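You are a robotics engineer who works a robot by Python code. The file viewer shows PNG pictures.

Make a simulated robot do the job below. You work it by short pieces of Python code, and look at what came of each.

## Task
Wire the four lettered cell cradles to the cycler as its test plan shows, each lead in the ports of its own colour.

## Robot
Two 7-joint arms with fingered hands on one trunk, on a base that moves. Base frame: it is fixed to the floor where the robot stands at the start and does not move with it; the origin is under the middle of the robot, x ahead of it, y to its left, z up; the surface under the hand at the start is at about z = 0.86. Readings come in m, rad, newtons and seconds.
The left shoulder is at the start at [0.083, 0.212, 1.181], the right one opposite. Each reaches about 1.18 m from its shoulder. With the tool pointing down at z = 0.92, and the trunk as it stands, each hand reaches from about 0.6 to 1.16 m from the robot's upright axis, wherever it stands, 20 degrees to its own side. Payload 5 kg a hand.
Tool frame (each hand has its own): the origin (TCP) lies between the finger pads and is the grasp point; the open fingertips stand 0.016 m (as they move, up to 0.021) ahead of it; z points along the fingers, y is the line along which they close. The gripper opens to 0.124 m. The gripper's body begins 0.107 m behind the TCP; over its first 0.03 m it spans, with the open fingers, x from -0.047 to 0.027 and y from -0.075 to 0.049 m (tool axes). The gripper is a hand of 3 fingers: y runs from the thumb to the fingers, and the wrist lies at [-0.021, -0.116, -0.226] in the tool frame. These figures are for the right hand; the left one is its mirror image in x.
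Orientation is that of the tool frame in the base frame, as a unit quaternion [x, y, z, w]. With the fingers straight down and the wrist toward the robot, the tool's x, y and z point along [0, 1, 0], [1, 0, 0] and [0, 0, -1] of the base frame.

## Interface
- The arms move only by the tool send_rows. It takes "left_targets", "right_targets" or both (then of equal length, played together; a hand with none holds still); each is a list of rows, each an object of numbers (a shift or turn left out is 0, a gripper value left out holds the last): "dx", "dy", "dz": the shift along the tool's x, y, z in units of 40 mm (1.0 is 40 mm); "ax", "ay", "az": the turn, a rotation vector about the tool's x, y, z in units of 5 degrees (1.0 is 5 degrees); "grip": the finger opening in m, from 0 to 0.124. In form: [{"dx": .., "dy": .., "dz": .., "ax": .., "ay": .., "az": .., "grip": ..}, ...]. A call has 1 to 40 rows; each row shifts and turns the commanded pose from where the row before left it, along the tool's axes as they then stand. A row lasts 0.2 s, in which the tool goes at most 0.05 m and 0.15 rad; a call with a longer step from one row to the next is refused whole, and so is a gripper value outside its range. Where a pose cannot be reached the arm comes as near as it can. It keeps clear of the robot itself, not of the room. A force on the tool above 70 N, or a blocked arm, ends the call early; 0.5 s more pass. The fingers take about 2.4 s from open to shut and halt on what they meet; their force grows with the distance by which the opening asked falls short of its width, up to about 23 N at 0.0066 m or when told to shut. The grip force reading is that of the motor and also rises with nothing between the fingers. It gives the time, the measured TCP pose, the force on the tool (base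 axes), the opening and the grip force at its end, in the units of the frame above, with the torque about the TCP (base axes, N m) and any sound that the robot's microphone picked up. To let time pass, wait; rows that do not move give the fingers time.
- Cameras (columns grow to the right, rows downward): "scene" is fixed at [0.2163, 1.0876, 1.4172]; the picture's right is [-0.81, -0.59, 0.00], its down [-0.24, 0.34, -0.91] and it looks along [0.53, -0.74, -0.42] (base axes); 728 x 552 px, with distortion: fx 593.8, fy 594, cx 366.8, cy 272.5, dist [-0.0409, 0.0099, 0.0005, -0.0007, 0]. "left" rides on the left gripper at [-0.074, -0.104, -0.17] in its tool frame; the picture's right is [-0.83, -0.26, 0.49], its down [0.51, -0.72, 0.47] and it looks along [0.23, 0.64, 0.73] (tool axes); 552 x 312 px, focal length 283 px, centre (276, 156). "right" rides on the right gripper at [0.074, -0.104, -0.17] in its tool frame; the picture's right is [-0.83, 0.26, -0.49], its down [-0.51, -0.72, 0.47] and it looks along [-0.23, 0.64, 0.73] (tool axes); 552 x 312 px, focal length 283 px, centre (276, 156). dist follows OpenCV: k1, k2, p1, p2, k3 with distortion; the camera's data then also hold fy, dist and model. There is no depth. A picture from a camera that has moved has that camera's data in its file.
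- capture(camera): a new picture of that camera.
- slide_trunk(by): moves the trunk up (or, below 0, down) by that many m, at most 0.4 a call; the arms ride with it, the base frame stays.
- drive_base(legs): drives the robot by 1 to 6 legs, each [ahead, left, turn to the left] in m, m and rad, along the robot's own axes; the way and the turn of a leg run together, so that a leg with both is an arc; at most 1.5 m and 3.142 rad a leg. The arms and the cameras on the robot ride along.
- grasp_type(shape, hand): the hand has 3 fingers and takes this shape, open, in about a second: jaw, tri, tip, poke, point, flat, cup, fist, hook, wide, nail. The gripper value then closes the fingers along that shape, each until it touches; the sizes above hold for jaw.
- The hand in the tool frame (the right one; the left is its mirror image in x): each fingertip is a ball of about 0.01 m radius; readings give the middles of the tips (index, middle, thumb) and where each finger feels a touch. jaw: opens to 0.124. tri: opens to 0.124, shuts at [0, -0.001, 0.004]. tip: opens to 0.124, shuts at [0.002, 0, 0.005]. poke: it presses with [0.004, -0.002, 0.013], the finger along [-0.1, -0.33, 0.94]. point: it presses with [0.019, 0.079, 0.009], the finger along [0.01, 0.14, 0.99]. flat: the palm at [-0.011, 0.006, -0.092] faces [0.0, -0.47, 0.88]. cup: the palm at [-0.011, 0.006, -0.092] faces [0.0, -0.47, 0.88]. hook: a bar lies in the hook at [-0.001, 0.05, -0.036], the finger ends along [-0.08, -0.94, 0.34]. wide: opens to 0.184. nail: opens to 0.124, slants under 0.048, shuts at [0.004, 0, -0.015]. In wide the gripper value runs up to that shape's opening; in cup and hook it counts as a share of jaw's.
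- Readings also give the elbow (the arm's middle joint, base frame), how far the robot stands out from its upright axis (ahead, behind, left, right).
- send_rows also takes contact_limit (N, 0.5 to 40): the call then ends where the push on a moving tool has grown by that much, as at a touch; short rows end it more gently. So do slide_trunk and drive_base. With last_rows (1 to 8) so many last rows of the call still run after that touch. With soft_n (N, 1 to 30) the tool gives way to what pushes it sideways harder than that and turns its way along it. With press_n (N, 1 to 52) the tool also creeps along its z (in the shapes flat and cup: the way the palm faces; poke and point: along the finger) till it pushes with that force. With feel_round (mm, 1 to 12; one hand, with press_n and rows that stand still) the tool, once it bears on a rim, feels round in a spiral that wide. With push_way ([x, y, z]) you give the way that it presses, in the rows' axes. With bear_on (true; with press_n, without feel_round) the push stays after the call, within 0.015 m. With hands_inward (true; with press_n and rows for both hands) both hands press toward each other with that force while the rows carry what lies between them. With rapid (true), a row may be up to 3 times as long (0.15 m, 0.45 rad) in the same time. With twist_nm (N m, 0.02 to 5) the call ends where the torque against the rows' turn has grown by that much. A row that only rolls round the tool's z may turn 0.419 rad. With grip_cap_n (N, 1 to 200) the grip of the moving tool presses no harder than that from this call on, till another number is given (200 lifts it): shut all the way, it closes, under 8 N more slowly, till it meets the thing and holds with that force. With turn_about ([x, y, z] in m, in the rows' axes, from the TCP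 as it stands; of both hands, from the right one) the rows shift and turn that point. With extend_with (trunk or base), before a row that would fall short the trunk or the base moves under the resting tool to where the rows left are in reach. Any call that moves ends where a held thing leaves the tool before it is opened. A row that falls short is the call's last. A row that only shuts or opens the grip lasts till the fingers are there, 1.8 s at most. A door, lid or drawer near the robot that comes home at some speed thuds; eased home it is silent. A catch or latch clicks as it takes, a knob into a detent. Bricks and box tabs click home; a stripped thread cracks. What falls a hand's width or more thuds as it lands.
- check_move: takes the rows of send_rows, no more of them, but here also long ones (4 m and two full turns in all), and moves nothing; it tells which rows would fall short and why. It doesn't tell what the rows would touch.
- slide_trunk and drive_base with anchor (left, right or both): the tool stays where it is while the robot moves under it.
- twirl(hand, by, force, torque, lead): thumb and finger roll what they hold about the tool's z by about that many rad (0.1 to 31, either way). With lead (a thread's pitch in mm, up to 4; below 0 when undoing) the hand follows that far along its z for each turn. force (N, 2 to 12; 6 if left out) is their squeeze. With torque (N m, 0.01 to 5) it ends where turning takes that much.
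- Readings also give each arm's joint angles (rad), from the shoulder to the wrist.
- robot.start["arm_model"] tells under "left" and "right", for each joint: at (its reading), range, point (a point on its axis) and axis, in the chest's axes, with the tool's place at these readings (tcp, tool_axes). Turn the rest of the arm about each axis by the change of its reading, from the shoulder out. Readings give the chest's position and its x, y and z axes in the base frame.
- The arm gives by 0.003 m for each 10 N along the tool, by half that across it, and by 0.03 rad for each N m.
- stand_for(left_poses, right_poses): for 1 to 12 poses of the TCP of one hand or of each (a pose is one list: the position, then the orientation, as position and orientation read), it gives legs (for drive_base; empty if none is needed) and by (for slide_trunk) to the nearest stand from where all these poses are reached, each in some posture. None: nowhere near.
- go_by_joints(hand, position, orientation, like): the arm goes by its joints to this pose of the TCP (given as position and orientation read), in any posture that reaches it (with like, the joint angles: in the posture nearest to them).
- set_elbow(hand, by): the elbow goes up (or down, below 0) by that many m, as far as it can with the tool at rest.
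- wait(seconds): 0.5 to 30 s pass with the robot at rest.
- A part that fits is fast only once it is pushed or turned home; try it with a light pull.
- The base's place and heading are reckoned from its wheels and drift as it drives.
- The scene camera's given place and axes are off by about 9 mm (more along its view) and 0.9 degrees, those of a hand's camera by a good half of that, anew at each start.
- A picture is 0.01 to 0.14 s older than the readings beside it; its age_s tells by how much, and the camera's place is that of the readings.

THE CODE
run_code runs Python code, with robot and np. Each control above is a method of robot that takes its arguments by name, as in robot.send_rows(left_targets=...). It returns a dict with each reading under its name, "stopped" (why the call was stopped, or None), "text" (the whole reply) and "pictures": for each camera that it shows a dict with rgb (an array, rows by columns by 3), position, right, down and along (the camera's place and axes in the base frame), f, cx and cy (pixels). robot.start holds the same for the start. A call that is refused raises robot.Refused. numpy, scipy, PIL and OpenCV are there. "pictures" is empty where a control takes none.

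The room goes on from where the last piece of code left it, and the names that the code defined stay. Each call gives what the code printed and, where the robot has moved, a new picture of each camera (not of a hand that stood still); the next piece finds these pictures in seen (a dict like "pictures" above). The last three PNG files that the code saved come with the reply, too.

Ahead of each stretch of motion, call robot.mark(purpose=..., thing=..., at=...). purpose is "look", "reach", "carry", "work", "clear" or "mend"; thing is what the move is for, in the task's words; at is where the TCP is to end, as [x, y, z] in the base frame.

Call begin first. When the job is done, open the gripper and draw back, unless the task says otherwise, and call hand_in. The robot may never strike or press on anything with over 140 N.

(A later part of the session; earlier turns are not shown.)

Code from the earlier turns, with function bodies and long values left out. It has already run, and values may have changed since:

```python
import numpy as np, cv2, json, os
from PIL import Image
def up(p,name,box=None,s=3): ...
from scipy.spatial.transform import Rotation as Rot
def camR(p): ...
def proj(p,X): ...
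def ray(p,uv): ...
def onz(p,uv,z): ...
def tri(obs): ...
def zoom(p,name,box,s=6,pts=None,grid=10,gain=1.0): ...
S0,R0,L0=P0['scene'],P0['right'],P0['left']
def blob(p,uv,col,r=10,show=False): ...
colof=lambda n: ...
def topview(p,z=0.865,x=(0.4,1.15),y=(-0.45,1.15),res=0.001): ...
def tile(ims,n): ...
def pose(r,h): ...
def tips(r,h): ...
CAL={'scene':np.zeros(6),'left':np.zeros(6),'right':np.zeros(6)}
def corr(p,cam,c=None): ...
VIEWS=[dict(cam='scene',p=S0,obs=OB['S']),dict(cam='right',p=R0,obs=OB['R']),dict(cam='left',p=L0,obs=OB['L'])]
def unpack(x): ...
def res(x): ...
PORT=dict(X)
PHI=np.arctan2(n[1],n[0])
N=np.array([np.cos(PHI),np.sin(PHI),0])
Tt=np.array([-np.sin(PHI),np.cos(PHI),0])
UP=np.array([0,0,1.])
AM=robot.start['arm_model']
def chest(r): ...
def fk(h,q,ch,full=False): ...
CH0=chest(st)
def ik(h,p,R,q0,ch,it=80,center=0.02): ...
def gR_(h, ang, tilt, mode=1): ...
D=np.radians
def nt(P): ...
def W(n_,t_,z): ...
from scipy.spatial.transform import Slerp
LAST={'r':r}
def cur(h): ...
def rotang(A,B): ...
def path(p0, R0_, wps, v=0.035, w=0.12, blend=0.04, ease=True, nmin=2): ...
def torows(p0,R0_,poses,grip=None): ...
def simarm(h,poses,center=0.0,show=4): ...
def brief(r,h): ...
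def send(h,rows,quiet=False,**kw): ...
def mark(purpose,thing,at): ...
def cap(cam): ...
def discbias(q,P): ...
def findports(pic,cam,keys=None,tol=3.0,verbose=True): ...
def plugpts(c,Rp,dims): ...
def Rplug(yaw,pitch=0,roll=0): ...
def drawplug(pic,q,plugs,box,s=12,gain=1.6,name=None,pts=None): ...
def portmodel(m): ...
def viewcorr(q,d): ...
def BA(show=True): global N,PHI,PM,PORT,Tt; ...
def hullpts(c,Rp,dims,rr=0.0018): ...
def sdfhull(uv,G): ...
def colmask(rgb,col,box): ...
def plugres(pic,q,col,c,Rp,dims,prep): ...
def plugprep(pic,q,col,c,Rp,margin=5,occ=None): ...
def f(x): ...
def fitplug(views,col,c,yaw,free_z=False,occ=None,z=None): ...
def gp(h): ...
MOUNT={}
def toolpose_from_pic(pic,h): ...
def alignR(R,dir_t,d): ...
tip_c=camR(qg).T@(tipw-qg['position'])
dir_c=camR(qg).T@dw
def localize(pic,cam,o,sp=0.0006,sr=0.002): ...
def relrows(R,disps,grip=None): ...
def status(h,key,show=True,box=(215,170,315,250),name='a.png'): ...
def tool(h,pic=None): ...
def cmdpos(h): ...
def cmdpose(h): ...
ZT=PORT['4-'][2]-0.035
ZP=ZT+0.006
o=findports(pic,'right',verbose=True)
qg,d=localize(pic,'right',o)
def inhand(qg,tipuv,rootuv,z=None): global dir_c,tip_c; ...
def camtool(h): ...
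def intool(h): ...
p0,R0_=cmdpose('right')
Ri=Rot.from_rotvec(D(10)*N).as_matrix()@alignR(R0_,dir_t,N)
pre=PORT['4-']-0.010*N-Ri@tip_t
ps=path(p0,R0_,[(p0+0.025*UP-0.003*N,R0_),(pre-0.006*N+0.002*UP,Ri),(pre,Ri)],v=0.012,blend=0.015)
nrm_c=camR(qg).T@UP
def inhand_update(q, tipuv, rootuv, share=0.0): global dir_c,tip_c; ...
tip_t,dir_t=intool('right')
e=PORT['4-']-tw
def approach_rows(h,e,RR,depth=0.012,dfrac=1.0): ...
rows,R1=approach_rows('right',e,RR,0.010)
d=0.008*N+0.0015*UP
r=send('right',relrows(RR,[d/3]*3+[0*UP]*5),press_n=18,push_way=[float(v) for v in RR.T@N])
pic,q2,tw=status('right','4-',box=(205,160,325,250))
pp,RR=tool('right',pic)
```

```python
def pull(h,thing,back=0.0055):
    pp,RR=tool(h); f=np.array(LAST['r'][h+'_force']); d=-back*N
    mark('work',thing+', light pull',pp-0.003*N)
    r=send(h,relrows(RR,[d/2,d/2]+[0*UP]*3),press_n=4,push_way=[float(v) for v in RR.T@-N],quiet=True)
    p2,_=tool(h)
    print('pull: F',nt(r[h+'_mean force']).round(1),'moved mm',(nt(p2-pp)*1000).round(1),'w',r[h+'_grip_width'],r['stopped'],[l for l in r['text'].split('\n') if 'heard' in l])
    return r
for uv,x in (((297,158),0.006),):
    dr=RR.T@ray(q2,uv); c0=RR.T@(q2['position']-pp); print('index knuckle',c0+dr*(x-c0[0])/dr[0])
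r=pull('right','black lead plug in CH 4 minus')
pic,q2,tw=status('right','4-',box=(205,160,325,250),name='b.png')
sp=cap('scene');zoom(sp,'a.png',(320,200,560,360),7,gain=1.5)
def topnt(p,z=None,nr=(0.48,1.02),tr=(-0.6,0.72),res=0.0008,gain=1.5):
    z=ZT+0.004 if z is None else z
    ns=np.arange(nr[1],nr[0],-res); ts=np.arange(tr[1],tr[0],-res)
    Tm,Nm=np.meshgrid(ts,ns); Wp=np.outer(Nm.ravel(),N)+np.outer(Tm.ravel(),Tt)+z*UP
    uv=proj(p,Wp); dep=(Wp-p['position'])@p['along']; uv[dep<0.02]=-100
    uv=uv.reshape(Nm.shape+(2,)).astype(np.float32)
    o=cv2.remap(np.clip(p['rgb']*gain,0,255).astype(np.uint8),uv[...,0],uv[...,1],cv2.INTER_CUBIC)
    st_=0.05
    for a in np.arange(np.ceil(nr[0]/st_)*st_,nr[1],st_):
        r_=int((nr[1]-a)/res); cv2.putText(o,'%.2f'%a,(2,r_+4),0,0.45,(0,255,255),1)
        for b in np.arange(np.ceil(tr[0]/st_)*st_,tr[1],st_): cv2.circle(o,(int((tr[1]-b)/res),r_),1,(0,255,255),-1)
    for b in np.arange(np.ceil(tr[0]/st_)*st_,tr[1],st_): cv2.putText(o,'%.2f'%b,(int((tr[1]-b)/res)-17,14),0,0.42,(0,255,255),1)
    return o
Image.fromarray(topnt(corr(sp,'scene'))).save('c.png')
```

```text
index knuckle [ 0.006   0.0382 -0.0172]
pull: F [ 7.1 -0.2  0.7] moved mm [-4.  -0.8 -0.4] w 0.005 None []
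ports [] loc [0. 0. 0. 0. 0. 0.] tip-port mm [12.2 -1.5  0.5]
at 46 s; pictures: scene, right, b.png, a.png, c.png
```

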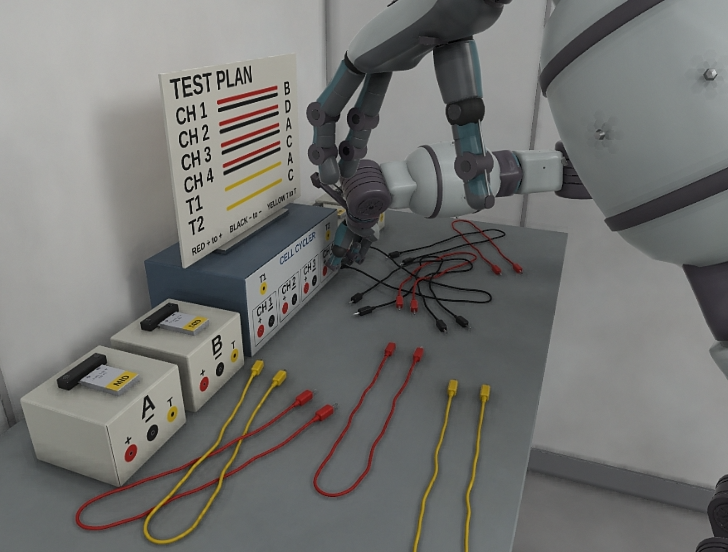

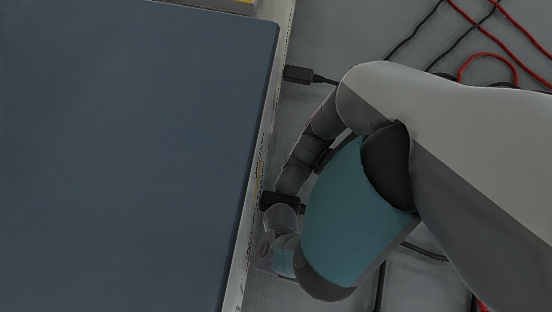

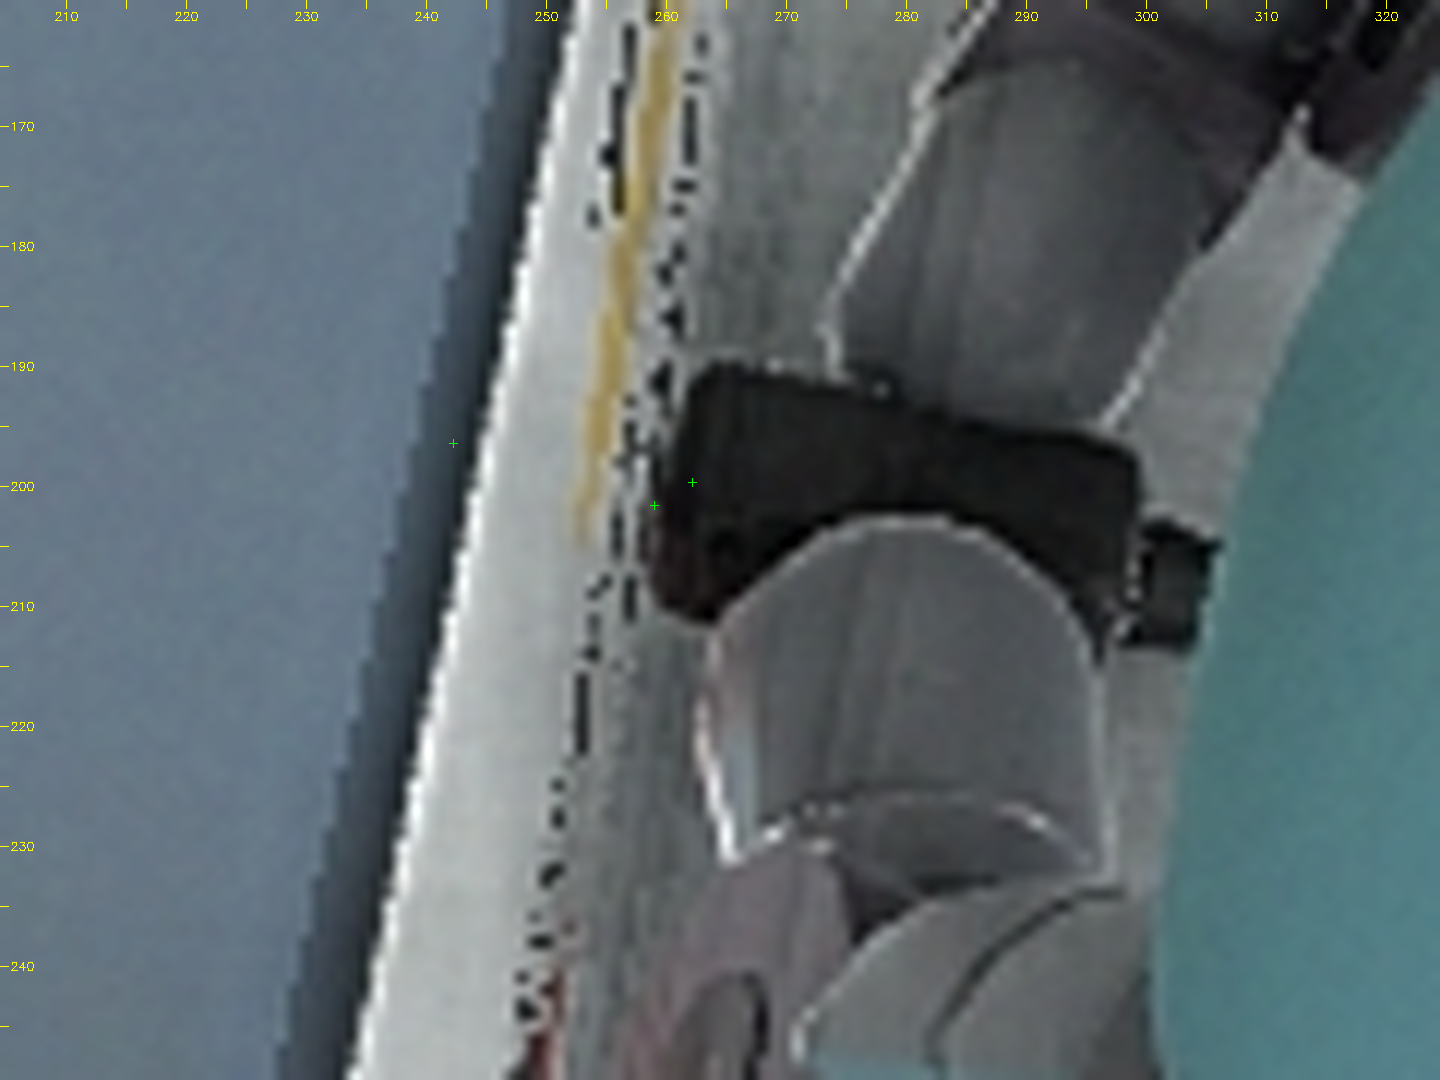

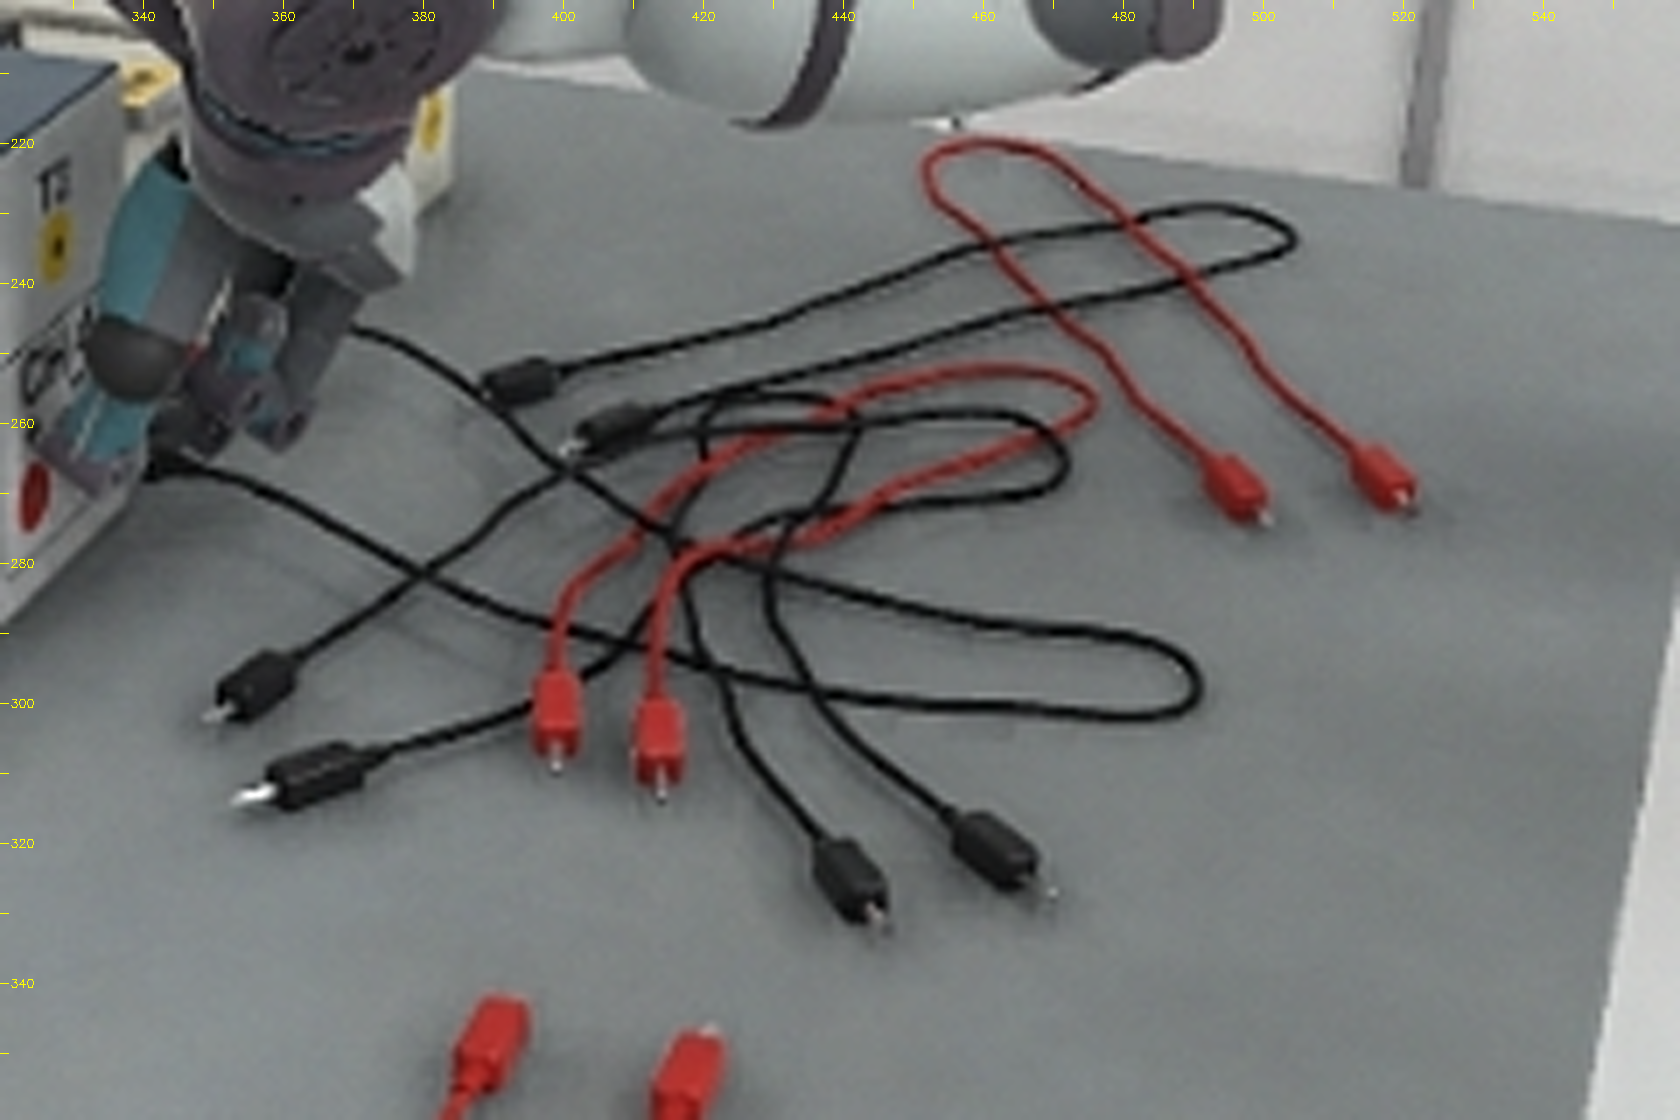

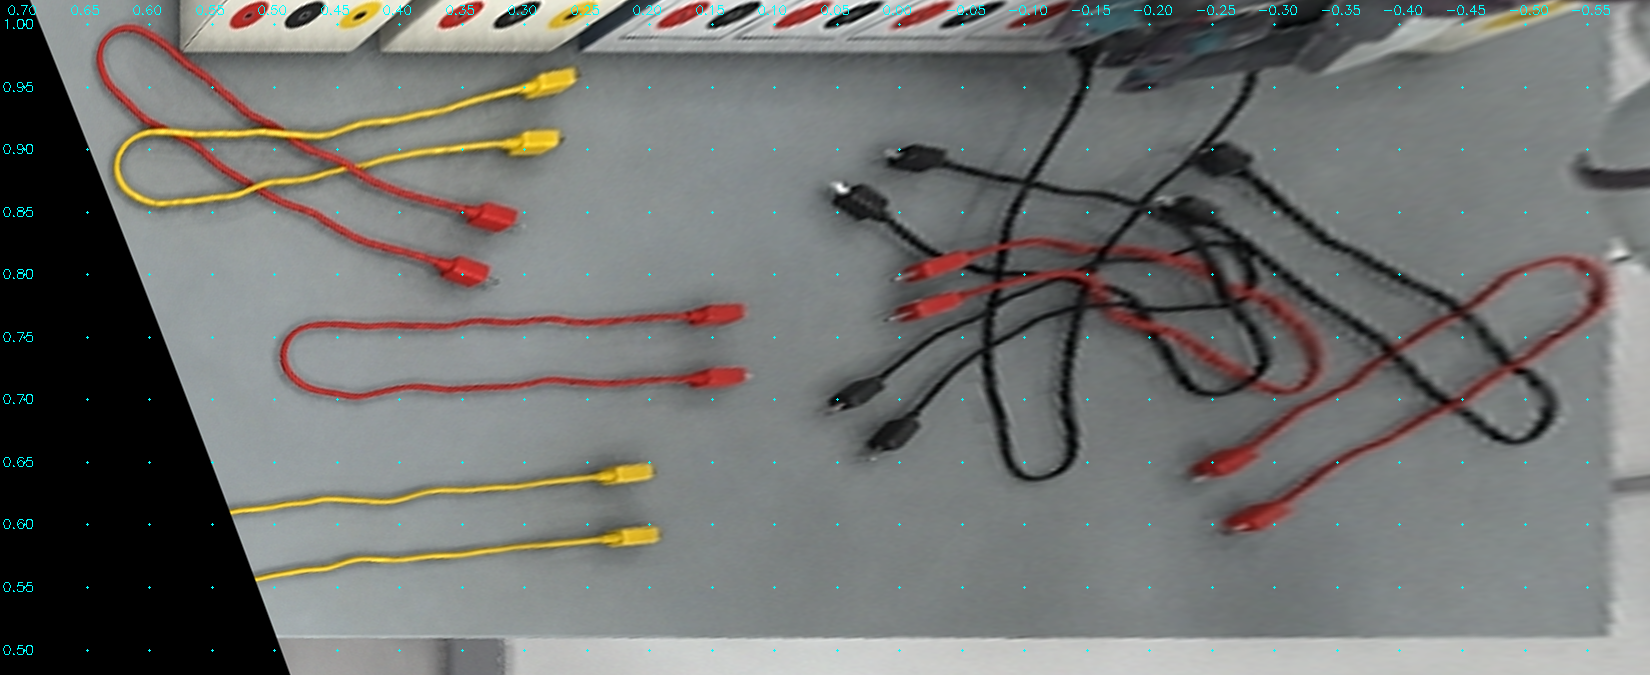

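```python
pp,RR=tool('right'); Sc=corr(sp,'scene')
pts=np.array([[0.0063,0.012,-0.0134],[0.003,-0.015,-0.017],[0.003,-0.048,-0.037],[0.006,0.033,-0.019],[-0.013,-0.0015,-0.0716],[-0.014,0.04,-0.05],[-0.013,0.01,-0.052]])
zoom(sp,'a.png',(315,205,395,280),14,gain=2.0,grid=5,pts=proj(Sc,pp+pts@RR.T))
print(proj(Sc,pp+pts@RR.T))
PIN=np.array([0.005,-0.002,-0.012])
def pinch(h): return PIN*np.array([1 if h=='right' else -1,1,1])
def rollR(h,mode,R,roll,axis):
    # roll>0: thumb side up
    R1=Rot.from_rotvec(roll*axis).as_matrix()@R
    return R1 if (R1[2,1]-R[2,1])*roll<=0 else Rot.from_rotvec(-roll*axis).as_matrix()@R
def skew(h,mode): return D(7 if mode==1 else 3)*(-1 if h=='right' else 1)
def pickpose(h,mode,c,yaw,tilt,back=0.002):
    R=gR_(h,yaw+skew(h,mode),tilt,mode); pd=np.array([np.cos(yaw),np.sin(yaw),0])
    return c-back*pd-R@pinch(h),R
def inspose(h,mode,key,tilt,roll):
    R=rollR(h,mode,gR_(h,PHI+skew(h,mode),tilt,mode),roll,N)
    return PORT[key]-0.0135*N-R@pinch(h),R
def bestik(h,p,R,ntry=10):
    rng=np.random.default_rng(0);rg=np.array(AM[h]['range']);out=[]
    for i in range(ntry):
        q0=np.array([1.8,0.3,-1.2,1.3,0.6,-1.2,1.0])+rng.normal(size=7)*np.array([.4,.4,.8,.3,.8,.5,1.2])
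        q,e,a=ik(h,p,R,np.clip(q0,rg[:,0]+.05,rg[:,1]-.05),CH0,it=50)
        if e<0.002 and a<0.01:
            el=nt(fk(h,q,CH0,True)[2][3]); m=np.minimum(q-rg[:,0],rg[:,1]-q).min()
            out.append((min(m,0.35)+min(el[2]-1.02,0)*3,q.round(2),el.round(2)))
    return max(out,key=lambda x:x[0]) if out else None
tl=D(30)
for nm,h,mode,c,a in [('R2a','right',-1,(0.768,0.143),-88),('R2b','right',-1,(0.717,0.14),-88),('Y2','right',-1,(0.59,0.21),-86),('R3','left',-1,(0.808,-0.032),105),('K1a','left',-1,(0.893,-0.017),88),('K1b','left',-1,(0.858,0.033),55),('K2','left',-1,(0.672,0.005),130),('K4b','left',-1,(0.85,-0.235),60),('R4','left',-1,(0.65,-0.263),115),('R4','right',1,(0.605,-0.287),115),('K4','right',1,(0.89,-0.262),60),('R3','right',1,(0.808,-0.032),105),('Y1','left',1,(0.908,0.285),-86),('R1','left',1,(0.80,0.345),-108)]:
    print(nm,h,mode,bestik(h,*pickpose(h,mode,W(c[0],c[1],ZP),PHI+D(a),tl),6))
for k,h,mode,ro in [('4+','right',-1,10),('C+','right',-1,10),('CT','right',-1,-15),('T2','right',-1,0),('3+','right',-1,10),('3+','left',1,15),('4+','left',1,30),('1+','left',-1,0),('2-','left',-1,10),('3-','left',-1,10),('A-','left',-1,-15),('B-','left',-1,10),('T1','left',1,10),('AT','left',1,0),('2+','right',1,30),('2-','right',1,30),('3+','right',1,15),('3-','right',1,10),('4+','right',1,-18),('C+','right',1,-18)]:
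    print(k,h,mode,ro,bestik(h,*inspose(h,mode,k,tl,D(ro)),6))
```

```text
[[341.8438 262.43  ]
 [337.2825 264.1777]
 [332.9513 259.2061]
 [347.8093 258.7158]
 [356.7177 246.063 ]
 [362.225  251.5447]
 [355.5441 252.8182]]
R2a right -1 (np.float64(0.0962160598750893), array([ 1.98, -0.31, -1.68,  1.24,  0.7 , -1.72,  1.09]), array([ 0.49, -0.18,  1.11]))
R2b right -1 (np.float64(0.12633076158517803), array([ 2.06, -0.28, -1.76,  1.4 ,  0.82, -1.75,  1.25]), array([ 0.5 , -0.19,  1.15]))
Y2 right -1 None
R3 left -1 (np.float64(0.2176753203112285), array([ 2.21,  0.51, -1.95,  1.63,  1.04, -1.79,  1.55]), array([0.61, 0.25, 1.21]))
K1a left -1 (0.35, array([ 2.02,  0.59, -1.68,  1.53,  0.73, -1.65,  1.1 ]), array([0.6 , 0.29, 1.14]))
K1b left -1 (0.35, array([ 1.76,  0.88, -1.36,  1.85,  0.56, -1.35,  0.58]), array([0.54, 0.43, 1.07]))
K2 left -1 (np.float64(0.1401375892302099), array([ 2.37,  0.5 , -2.14,  1.85,  1.48, -1.87,  2.14]), array([0.6 , 0.26, 1.27]))
K4b left -1 (0.35, array([ 1.93,  0.33, -1.55,  1.47,  0.59, -1.51,  0.82]), array([0.61, 0.17, 1.1 ]))
R4 left -1 (np.float64(0.16061468399107337), array([ 2.31, -0.02, -2.08,  1.44,  1.53, -1.85,  1.97]), array([0.58, 0.01, 1.26]))
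R4 right 1 (0.35, array([ 1.52,  1.  , -1.13,  1.94,  1.55, -0.85,  0.35]), array([ 0.15, -0.66,  1.03]))
K4 right 1 (np.float64(0.3292835999408755), array([ 1.69,  0.52, -1.23,  1.52,  0.63, -1.06,  1.59]), array([ 0.35, -0.54,  1.01]))
R3 right 1 (np.float64(0.34138541926422616), array([ 1.73,  0.37, -1.33,  1.54,  1.11, -0.85,  0.91]), array([ 0.39, -0.48,  1.02]))
Y1 left 1 (0.35, array([ 1.28,  1.31, -0.85,  1.63,  1.21, -0.68,  0.99]), array([0.38, 0.59, 1.09]))
R1 left 1 (0.35, array([ 1.09,  1.55, -0.83,  1.67,  2.03, -0.59,  0.06]), array([0.31, 0.63, 1.16]))
4+ right -1 10 (0.35, array([ 1.92,  0.  , -1.32,  0.87,  1.45, -0.98, -1.24]), array([ 0.48, -0.32,  1.1 ]))
C+ right -1 10 (0.35, array([ 1.9 ,  0.16, -1.27,  0.9 ,  1.52, -1.02, -1.39]), array([ 0.46, -0.4 ,  1.09]))
CT right -1 -15 (0.35, array([ 1.92,  0.28, -1.41,  0.74, -0.83,  0.95,  1.33]), array([ 0.44, -0.45,  1.1 ]))
T2 right -1 0 (0.35, array([ 1.94,  0.07, -1.21,  0.91,  1.58, -1.01, -1.28]), array([ 0.48, -0.36,  1.11]))
3+ right -1 10 (np.float64(0.2560397517812789), array([ 1.94, -0.15, -1.35,  0.76,  1.43, -0.95, -1.19]), array([ 0.49, -0.26,  1.1 ]))
3+ left 1 15 (np.float64(0.11257196889906385), array([ 1.73,  0.6 , -1.11,  1.39,  0.63, -1.89,  2.75]), array([0.58, 0.3 , 1.04]))
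4+ left 1 30 (np.float64(0.046895776779389164), array([ 1.6 ,  0.44, -0.83,  1.36,  0.57, -1.85,  2.76]), array([0.57, 0.24, 0.98]))
1+ left -1 0 (0.35, array([ 1.54,  1.06, -0.89,  1.37,  1.66, -0.96, -1.32]), array([0.47, 0.5 , 1.06]))
2- left -1 10 (0.35, array([ 1.77,  0.91, -1.18,  1.43,  1.39, -0.98, -1.01]), array([0.53, 0.44, 1.08]))
3- left -1 10 (0.35, array([ 1.82,  0.79, -1.25,  1.4 ,  1.31, -0.97, -0.88]), array([0.56, 0.39, 1.09]))
A- left -1 -15 (0.35, array([ 1.85,  1.17, -1.45,  0.68, -0.49,  1.23,  1.01]), array([0.46, 0.53, 1.13]))
B- left -1 10 (0.35, array([ 1.56,  1.14, -0.89,  1.28,  1.64, -1.07, -1.48]), array([0.45, 0.53, 1.08]))
T1 left 1 10 (np.float64(0.16282028976453167), array([ 1.92,  0.88, -1.32,  1.51,  0.8 , -1.84,  2.67]), array([0.55, 0.42, 1.12]))
AT left 1 0 (0.35, array([ 1.63,  1.15, -1.13,  1.44,  0.58, -1.6 ,  2.41]), array([0.45, 0.53, 1.09]))
2+ right 1 30 None
2- right 1 30 None
3+ right 1 15 None
3- right 1 10 (np.float64(0.04123068188062795), array([ 1.9 , -0.36, -1.34,  0.62,  0.55, -1.65,  2.55]), array([ 0.49, -0.15,  1.1 ]))
4+ right 1 -18 None
C+ right 1 -18 (np.float64(0.20111983312245973), array([ 1.8 , -0.18, -1.34,  0.79,  0.07, -1.81,  2.33]), array([ 0.48, -0.24,  1.04]))
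at 46 s; pictures: a.png
```

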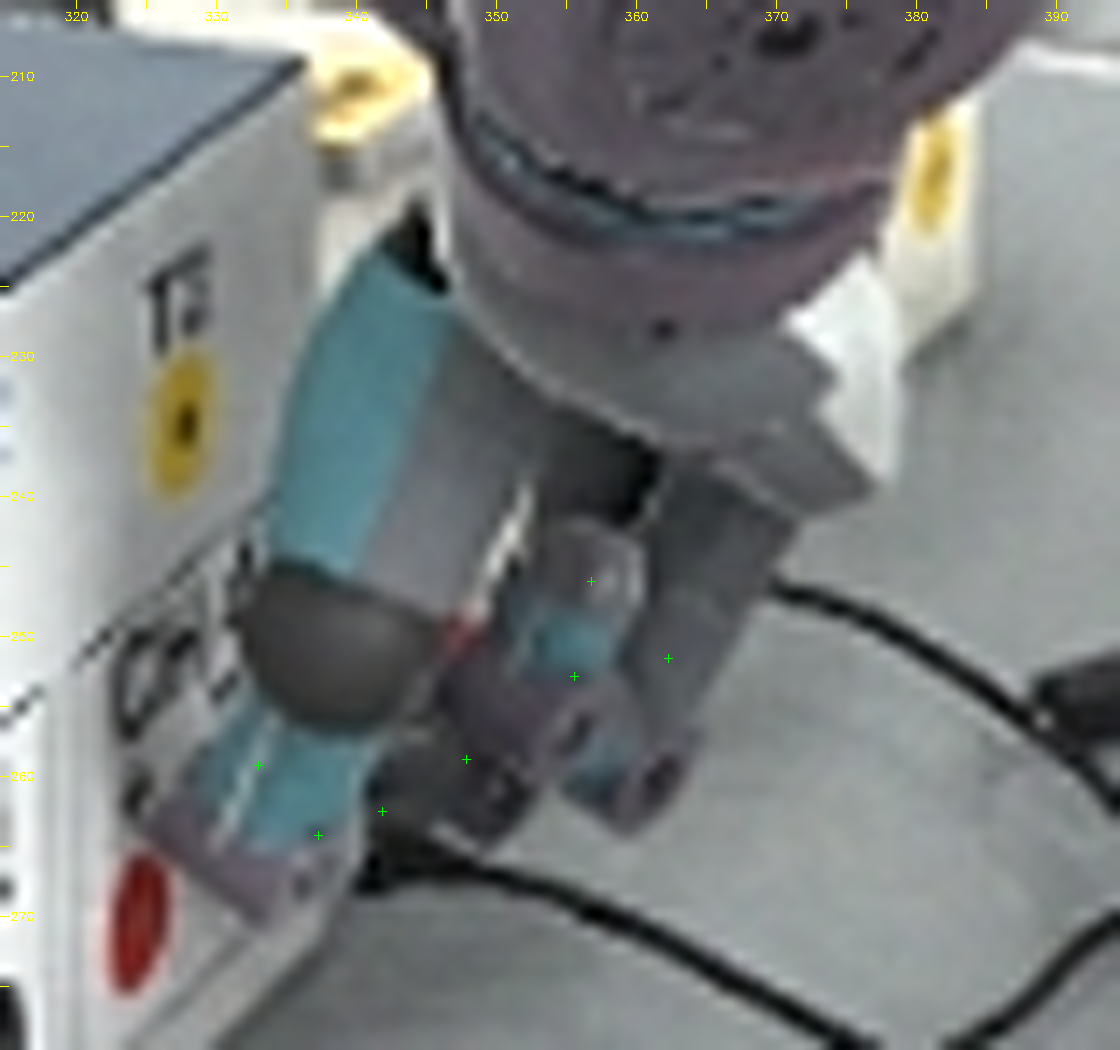

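```python
tl=D(23)
Q0=np.array([1.9,0.2,-1.4,1.2,0.7,-1.5,2.0])
def chest_at(n0,t0,psi):
    Rz=Rot.from_euler('z',PHI+psi).as_matrix(); return W(n0,t0,0)+Rz@CH0[0],Rz@CH0[1]
def marg(h,p,R,ch,q0=Q0):
    q,e,a=ik(h,p,R,q0,ch,it=40); rg=np.array(AM[h]['range'])
    if e>0.003 or a>0.015: return -round(e+a,2),q
    return round(min(np.minimum(q-rg[:,0],rg[:,1]-q).min(),0.5),2),q
POS={k:inspose('right',1,k,tl,D(ro)) for k,ro in [('A-',25),('B-',20),('1-',-8),('2+',-19),('2-',-8),('3-',-8),('4+',-19),('C+',-18),('D+',0),('D-',14),('CT',14)]}
for nm,c,a in [('R3',(0.773,-0.025),105),('K2',(0.672,0.005),130),('K4',(0.89,-0.262),60),('R4',(0.605,-0.287),115)]: POS[nm]=pickpose('right',1,W(c[0],c[1],ZP),PHI+D(a),tl)
for n0,t0,psi in [(0.1,0.3,0),(0.1,0.4,0),(0.1,0.3,25),(0.1,0.4,25),(0.05,0.35,25),(0.15,0.35,15)]:
    ch=chest_at(n0,t0,D(psi)); print(n0,t0,psi,{k:float(marg('right',*v,ch)[0]) for k,v in POS.items()})
s_=robot.stand_for(right_poses=[[float(x) for x in np.r_[p,Rot.from_matrix(R).as_quat()]] for k,(p,R) in POS.items() if k not in('3-','CT','2-')]); print(s_['text'] if s_ else None)
Lc=corr(L0,'left')
for uv in [(70,310),(145,233),(551,277),(512,311)]: print(uv,nt(onz(Lc,uv,ZT)))
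for uv in [(100,0),(173,62),(30,305),(125,217)]: 
    d=ray(Lc,uv); print(uv,nt(Lc['position']),nt(d))
zoom(L0,'a.png',(0,150,200,312),6,gain=1.2)
```

```text
0.1 0.3 0 {'A-': 0.1, 'B-': 0.06, '1-': 0.01, '2+': -0.06, '2-': 0.01, '3-': 0.02, '4+': -0.05, 'C+': 0.11, 'D+': 0.46, 'D-': 0.5, 'CT': 0.46, 'R3': 0.5, 'K2': 0.43, 'K4': 0.5, 'R4': 0.5}
0.1 0.4 0 {'A-': 0.07, 'B-': 0.11, '1-': 0.01, '2+': -0.07, '2-': 0.02, '3-': 0.1, '4+': 0.07, 'C+': 0.26, 'D+': 0.5, 'D-': 0.5, 'CT': 0.5, 'R3': 0.5, 'K2': 0.5, 'K4': 0.5, 'R4': 0.45}
0.1 0.3 25 {'A-': -0.06, 'B-': -0.02, '1-': -0.07, '2+': -0.15, '2-': -0.06, '3-': 0.02, '4+': -0.05, 'C+': 0.18, 'D+': 0.5, 'D-': 0.5, 'CT': 0.5, 'R3': 0.41, 'K2': 0.33, 'K4': 0.5, 'R4': 0.35}
0.1 0.4 25 {'A-': -0.02, 'B-': 0.04, '1-': -0.06, '2+': -0.14, '2-': 0.03, '3-': 0.16, '4+': 0.13, 'C+': 0.38, 'D+': 0.5, 'D-': 0.5, 'CT': 0.5, 'R3': 0.5, 'K2': 0.4, 'K4': 0.5, 'R4': 0.46}
0.05 0.35 25 {'A-': 0.03, 'B-': 0.11, '1-': -0.04, '2+': -0.11, '2-': 0.02, '3-': 0.12, '4+': 0.09, 'C+': 0.31, 'D+': 0.5, 'D-': 0.5, 'CT': 0.5, 'R3': 0.5, 'K2': 0.5, 'K4': 0.5, 'R4': 0.43}
0.15 0.35 15 {'A-': -0.11, 'B-': -0.04, '1-': -0.07, '2+': -0.14, '2-': -0.06, '3-': 0.01, '4+': -0.06, 'C+': 0.17, 'D+': 0.5, 'D-': 0.5, 'CT': 0.5, 'R3': 0.41, 'K2': 0.33, 'K4': 0.5, 'R4': 0.37}
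legs: [[0.15, 0.375, 0.0]]
by: 0.0
(70, 310) [1.1919 1.3307 0.8618]
(145, 233) [1.2104 0.9807 0.8618]
(551, 277) [0.5098 0.3102 0.8618]
(512, 311) [0.5098 0.3852 0.8618]
(100, 0) [0.5238 0.4623 1.4455] [ 0.9871  0.0885 -0.1332]
(173, 62) [0.5238 0.4623 1.4455] [ 0.93    0.0705 -0.3606]
(30, 305) [0.5238 0.4623 1.4455] [ 0.5651  0.7263 -0.3913]
(125, 217) [0.5238 0.4623 1.4455] [ 0.7067  0.5013 -0.4994]
at 46 s; pictures: scene, a.png
```

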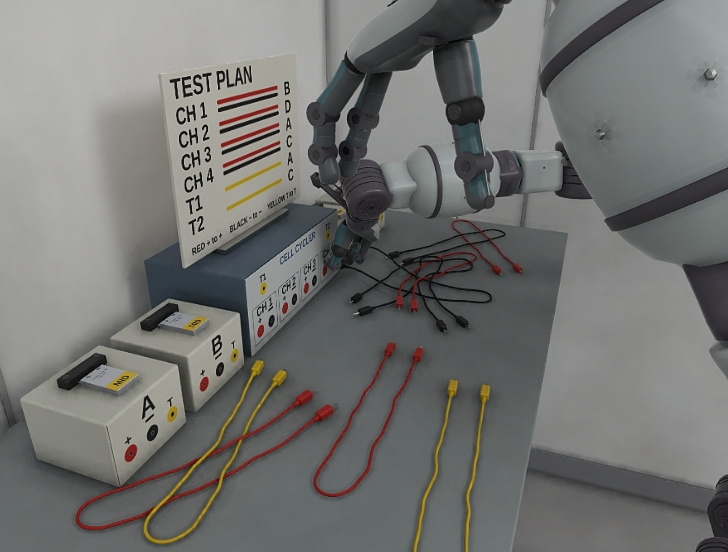

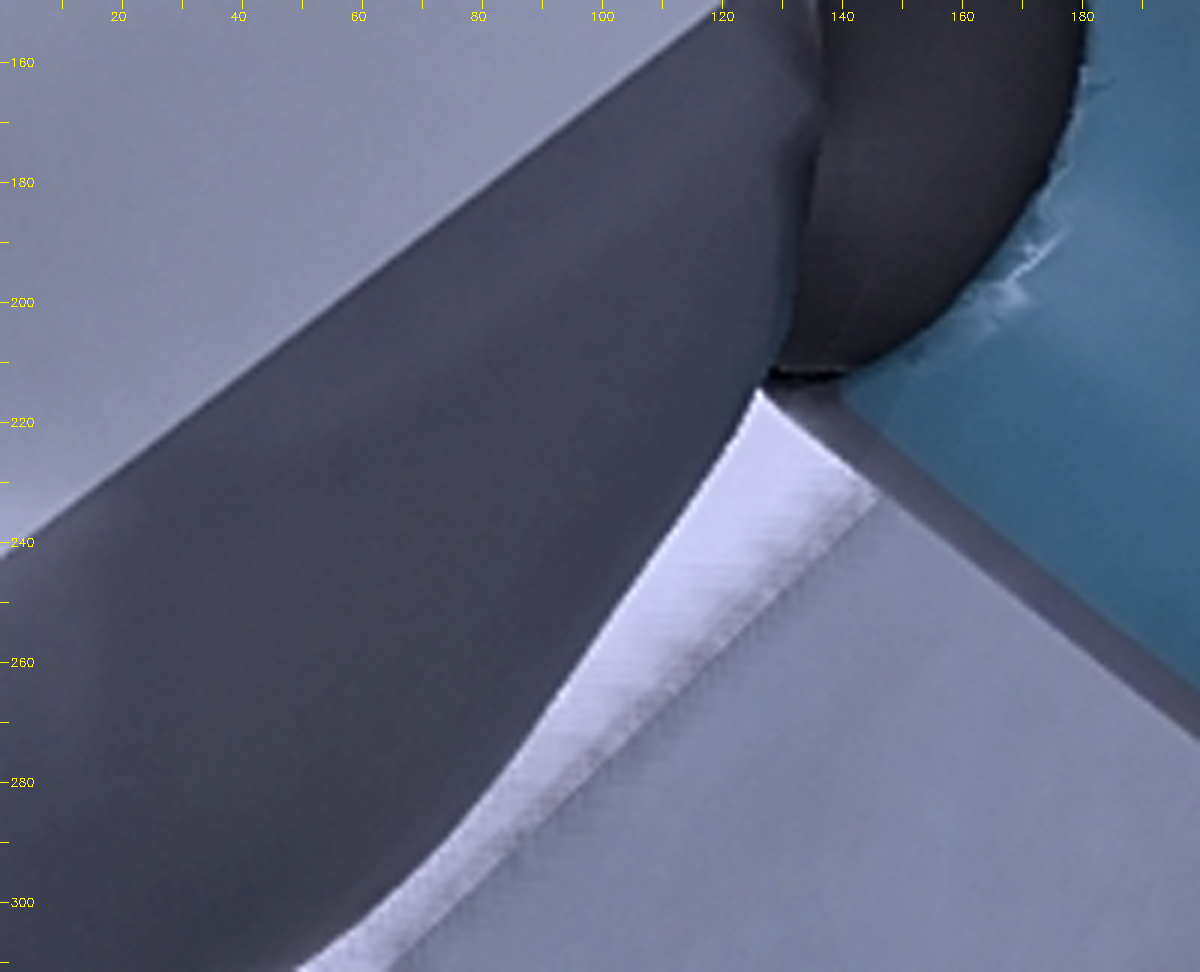

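```python
for n0,t0,psi in [(0.03,0.45,-16),(0.03,0.45,0),(0.06,0.5,-16),(0.06,0.5,0),(0.06,0.55,0),(0.1,0.55,-16),(0.1,0.55,0),(0.03,0.5,10),(0.0,0.42,10)]:
    ch=chest_at(n0,t0,D(psi)); print(n0,t0,psi,{k:float(marg('right',*v,ch)[0]) for k,v in POS.items()})
ch=chest_at(0.06,0.5,0)
for k,v in POS.items():
    m,q=marg('right',*v,ch); print(k,m,q.round(2),nt(fk('right',q,ch,True)[2][3]).round(2))
```

```text
0.03 0.45 -16 {'A-': 0.09, 'B-': 0.29, '1-': 0.17, '2+': 0.15, '2-': 0.23, '3-': 0.32, '4+': 0.34, 'C+': 0.5, 'D+': -0.03, 'D-': -0.1, 'CT': 0.32, 'R3': 0.5, 'K2': 0.5, 'K4': 0.5, 'R4': 0.5}
0.03 0.45 0 {'A-': 0.19, 'B-': 0.2, '1-': 0.07, '2+': 0.03, '2-': 0.14, '3-': 0.24, '4+': 0.24, 'C+': 0.43, 'D+': 0.5, 'D-': -0.07, 'CT': 0.5, 'R3': 0.5, 'K2': 0.5, 'K4': 0.5, 'R4': 0.41}
0.06 0.5 -16 {'A-': 0.26, 'B-': 0.26, '1-': 0.14, '2+': 0.12, '2-': 0.22, '3-': 0.32, '4+': 0.34, 'C+': 0.5, 'D+': -0.02, 'D-': -0.1, 'CT': 0.38, 'R3': 0.5, 'K2': 0.5, 'K4': 0.5, 'R4': 0.5}
0.06 0.5 0 {'A-': 0.15, 'B-': 0.2, '1-': 0.07, '2+': 0.03, '2-': 0.15, '3-': 0.26, '4+': 0.27, 'C+': 0.47, 'D+': 0.5, 'D-': -0.03, 'CT': 0.5, 'R3': 0.5, 'K2': 0.5, 'K4': 0.5, 'R4': 0.36}
0.06 0.55 0 {'A-': 0.17, 'B-': 0.23, '1-': 0.11, '2+': 0.09, '2-': 0.21, '3-': 0.33, '4+': 0.34, 'C+': 0.5, 'D+': 0.37, 'D-': -0.09, 'CT': 0.5, 'R3': 0.5, 'K2': 0.5, 'K4': 0.5, 'R4': 0.4}
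0.1 0.55 -16 {'A-': 0.21, 'B-': 0.24, '1-': 0.12, '2+': 0.09, '2-': 0.21, '3-': 0.32, '4+': 0.34, 'C+': 0.5, 'D+': 0.19, 'D-': -0.09, 'CT': 0.49, 'R3': 0.5, 'K2': 0.5, 'K4': 0.5, 'R4': 0.5}
0.1 0.55 0 {'A-': 0.13, 'B-': 0.2, '1-': 0.07, '2+': 0.03, '2-': 0.17, '3-': 0.29, '4+': 0.29, 'C+': 0.5, 'D+': 0.5, 'D-': -0.03, 'CT': 0.5, 'R3': 0.5, 'K2': 0.5, 'K4': 0.5, 'R4': 0.3}
0.03 0.5 10 {'A-': 0.15, 'B-': 0.21, '1-': 0.09, '2+': 0.05, '2-': 0.18, '3-': 0.29, '4+': 0.3, 'C+': 0.5, 'D+': 0.5, 'D-': -0.05, 'CT': 0.5, 'R3': 0.5, 'K2': 0.5, 'K4': 0.5, 'R4': 0.32}
0.0 0.42 10 {'A-': 0.17, 'B-': 0.19, '1-': 0.07, '2+': 0.02, '2-': 0.14, '3-': 0.23, '4+': 0.22, 'C+': 0.41, 'D+': 0.5, 'D-': 0.27, 'CT': 0.5, 'R3': 0.5, 'K2': 0.5, 'K4': 0.5, 'R4': 0.4}
A- 0.15 [ 1.77  0.23 -1.14  1.3   0.78 -1.86  2.74] [0.59 0.21 1.04]
B- 0.2 [ 1.82  0.5  -1.24  1.43  0.86 -1.81  2.66] [0.56 0.09 1.06]
1- 0.07 [ 1.84  0.61 -1.38  1.43  0.53 -1.93  2.45] [0.54 0.04 1.07]
2+ 0.03 [ 1.76  0.63 -1.33  1.42  0.29 -1.98  2.32] [0.53 0.03 1.05]
2- 0.15 [ 1.79  0.73 -1.3   1.43  0.48 -1.85  2.35] [ 0.51 -0.    1.07]
3- 0.26 [ 1.75  0.82 -1.23  1.39  0.45 -1.75  2.25] [ 0.47 -0.04  1.07]
4+ 0.27 [ 1.68  0.82 -1.19  1.36  0.23 -1.74  2.16] [ 0.46 -0.04  1.05]
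C+ 0.47 [ 1.67  0.91 -1.15  1.21  0.25 -1.53  2.07] [ 0.44 -0.07  1.06]
D+ 0.5 [ 1.81  0.91 -1.13  0.72  0.64 -1.17  1.74] [ 0.45 -0.07  1.1 ]
D- -0.03 [ 2.    0.69 -1.11  0.04  0.93 -1.03  1.29] [0.53 0.01 1.15]
CT 0.5 [ 1.81  0.94 -1.12  0.84  0.88 -1.3   1.77] [ 0.44 -0.08  1.1 ]
R3 0.5 [ 1.53  1.41 -1.16  1.57  1.94 -0.77 -0.08] [ 0.24 -0.18  1.13]
K2 0.5 [ 1.51  1.5  -1.19  1.67  2.2  -0.95 -0.57] [ 0.21 -0.19  1.15]
K4 0.5 [ 1.62  1.24 -1.14  1.06  1.5  -0.72  0.55] [ 0.31 -0.16  1.11]
R4 0.36 [ 1.61  1.58 -1.38  1.1   2.5  -1.18 -0.95] [ 0.17 -0.19  1.17]
at 46 s; pictures: none, as the robot has not moved
```

```python
POS['D-']=inspose('right',1,'D-',tl,D(-18));POS['D+']=inspose('right',1,'D+',tl,D(-18))
for n0,t0,psi in [(0.06,0.48,-16),(0.07,0.47,-16),(0.07,0.48,-12)]:
    ch=chest_at(n0,t0,D(psi)); print(n0,t0,psi,{k:float(marg('right',*v,ch)[0]) for k,v in POS.items()}, marg('right',*POS['D-'],ch)[1].round(2))
pl,Rl=cur('left')
psl=path(pl,Rl,[(np.array([0.47,0.66,1.03]),Rl)],v=0.035)
simarm('left',psl,0.01); print(robot.check_move(left_targets=torows(pl,Rl,psl))['text'],len(psl))
```

```text
0.06 0.48 -16 {'A-': 0.22, 'B-': 0.25, '1-': 0.12, '2+': 0.1, '2-': 0.2, '3-': 0.29, '4+': 0.31, 'C+': 0.5, 'D+': 0.5, 'D-': 0.2, 'CT': 0.5, 'R3': 0.5, 'K2': 0.5, 'K4': 0.5, 'R4': 0.5} [ 1.91  0.34 -1.23  0.23  0.26 -0.93  1.8 ]
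0.07 0.47 -16 {'A-': 0.22, 'B-': 0.24, '1-': 0.1, '2+': 0.07, '2-': 0.17, '3-': 0.26, '4+': 0.28, 'C+': 0.47, 'D+': 0.5, 'D-': 0.46, 'CT': 0.5, 'R3': 0.5, 'K2': 0.5, 'K4': 0.5, 'R4': 0.5} [ 1.86  0.45 -1.19  0.5   0.22 -1.07  1.84]
0.07 0.48 -12 {'A-': 0.22, 'B-': 0.22, '1-': 0.09, '2+': 0.05, '2-': 0.16, '3-': 0.26, '4+': 0.27, 'C+': 0.46, 'D+': 0.5, 'D-': 0.5, 'CT': 0.5, 'R3': 0.5, 'K2': 0.5, 'K4': 0.5, 'R4': 0.5} [ 1.83  0.58 -1.17  0.59  0.23 -1.09  1.84]
0 [ 0.44  1.42  1.02  1.79  1.52 -1.85  0.1 ] 0.0 0.0 elbow [0.28 0.64 1.14]
4 [ 0.15  1.22  1.15  1.95  1.44 -1.71  0.06] 0.0 0.0 elbow [0.23 0.63 1.05]
8 [-0.08  1.09  1.17  2.03  1.39 -1.51  0.01] 0.0 0.0 elbow [0.16 0.63 1.02]
every row is in reach
left fingertips at the last pose, as now bent (base frame): [[0.541, 0.651, 1.027], [0.541, 0.676, 1.026], [0.398, 0.66, 1.029]] 9
at 46 s; pictures: scene
```

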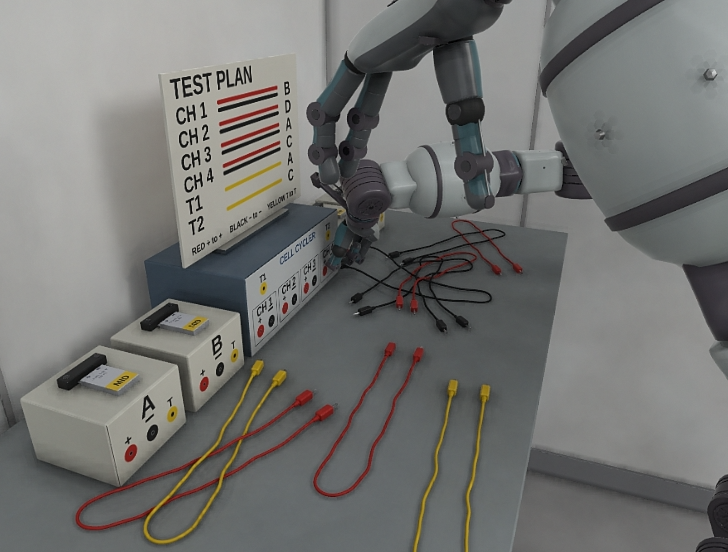

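```python
p0,R0_=cmdpose('right')
Rw=gR_('right',PHI+D(35),D(23)); pw=W(0.80,-0.06,0.96)
ps=[(p0+0.002*N,R0_)]*2+path(p0+0.002*N,R0_,[(p0-0.045*R0_[:,2],R0_),(pw,Rw)],v=0.025,blend=0.025)
rows=torows(p0,R0_,ps,[0.022]+[None]*(len(ps)-1)); print(len(ps))
psl=path(pl,Rl,[(np.array([0.47,0.66,1.03]),Rl)],v=0.035,nmin=len(ps)); print(len(psl))
mark('clear','black lead plug in CH 4 minus',pw)
r=robot.send_rows(right_targets=rows,left_targets=torows(pl,Rl,psl));LAST['r']=r;brief(r,'right');brief(r,'left')
pic=cap('right');o=findports(pic,'right');
for k in('4-','C-'): o.pop(k,None)
VIEWS.append(dict(cam='right',p=pic,obs=o)); picM=pic
zoom(pic,'a.png',(0,0,552,312),3,gain=1.5,grid=20)
```

```text
13
13
t 49.5 stop: None | ntz [ 0.7993 -0.0606  0.9602] F ntz [ 0.2  0.5 -0.6] M [-0.03, 0.01, 0.02] w 0.023 gf 0.0
   q [2.087, 0.227, -1.574, 1.719, 0.792, -1.656, 2.278] elbow [ 0.46 -0.43  1.16] tips [[0.0051, 0.021, -0.0137], [-0.0126, -0.0044, -0.0566], [0.0023, -0.0223, -0.0162]]
   > left joints allow a turn about the tool's z of: [1.92, -1.396]
   > right joints allow a turn about the tool's z of: [1.047, -6.283]
t 49.5 stop: None | ntz [0.6335 0.5046 1.0298] F ntz [ 0.4  0.5 -0.1] M [0.01, 0.02, 0.03] w 0.1237 gf 0.0
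   q [0.274, 0.998, 1.007, 2.03, 1.272, -1.721, -0.038] elbow [0.21 0.6  0.95] tips [[-0.0088, 0.071, 0.0041], [0.0158, 0.0708, 0.0048], [-0.0004, -0.0717, 0.0019]]
   > left joints allow a turn about the tool's z of: [1.92, -1.396]
   > right joints allow a turn about the tool's z of: [1.047, -6.283]
   T2 [ 0.41 -0.58] [17.8 21.4] [18.5 22. ] True
   2- [ 1.07 -0.9 ] [16.3 32.5] [16.4 32. ] True
   3+ [ 0.8  -0.79] [15.2 26. ] [15.4 25.9] True
   3- [ 0.7 -0.7] [14.5 23. ] [14.6 22.6] True
   4+ [ 0.58 -0.66] [13.2 19.8] [13.3 19.5] True
   C+ [ 0.08 -0.47] [ 9.7 16. ] [ 9.8 16. ] True
   CT [ 0.07 -0.46] [ 7.5 14.4] [ 7.8 14.9] True
   D+ [ 0.11 -0.38] [ 6.3 13.9] [ 6.4 14.2] True
   D- [ 0.05 -0.4 ] [ 5.6 13.9] [ 5.8 13.8] True
   DT [ 0.07 -0.37] [ 5.1 13.4] [ 5.3 13.5] True
at 49 s; pictures: scene, right, left, a.png
```

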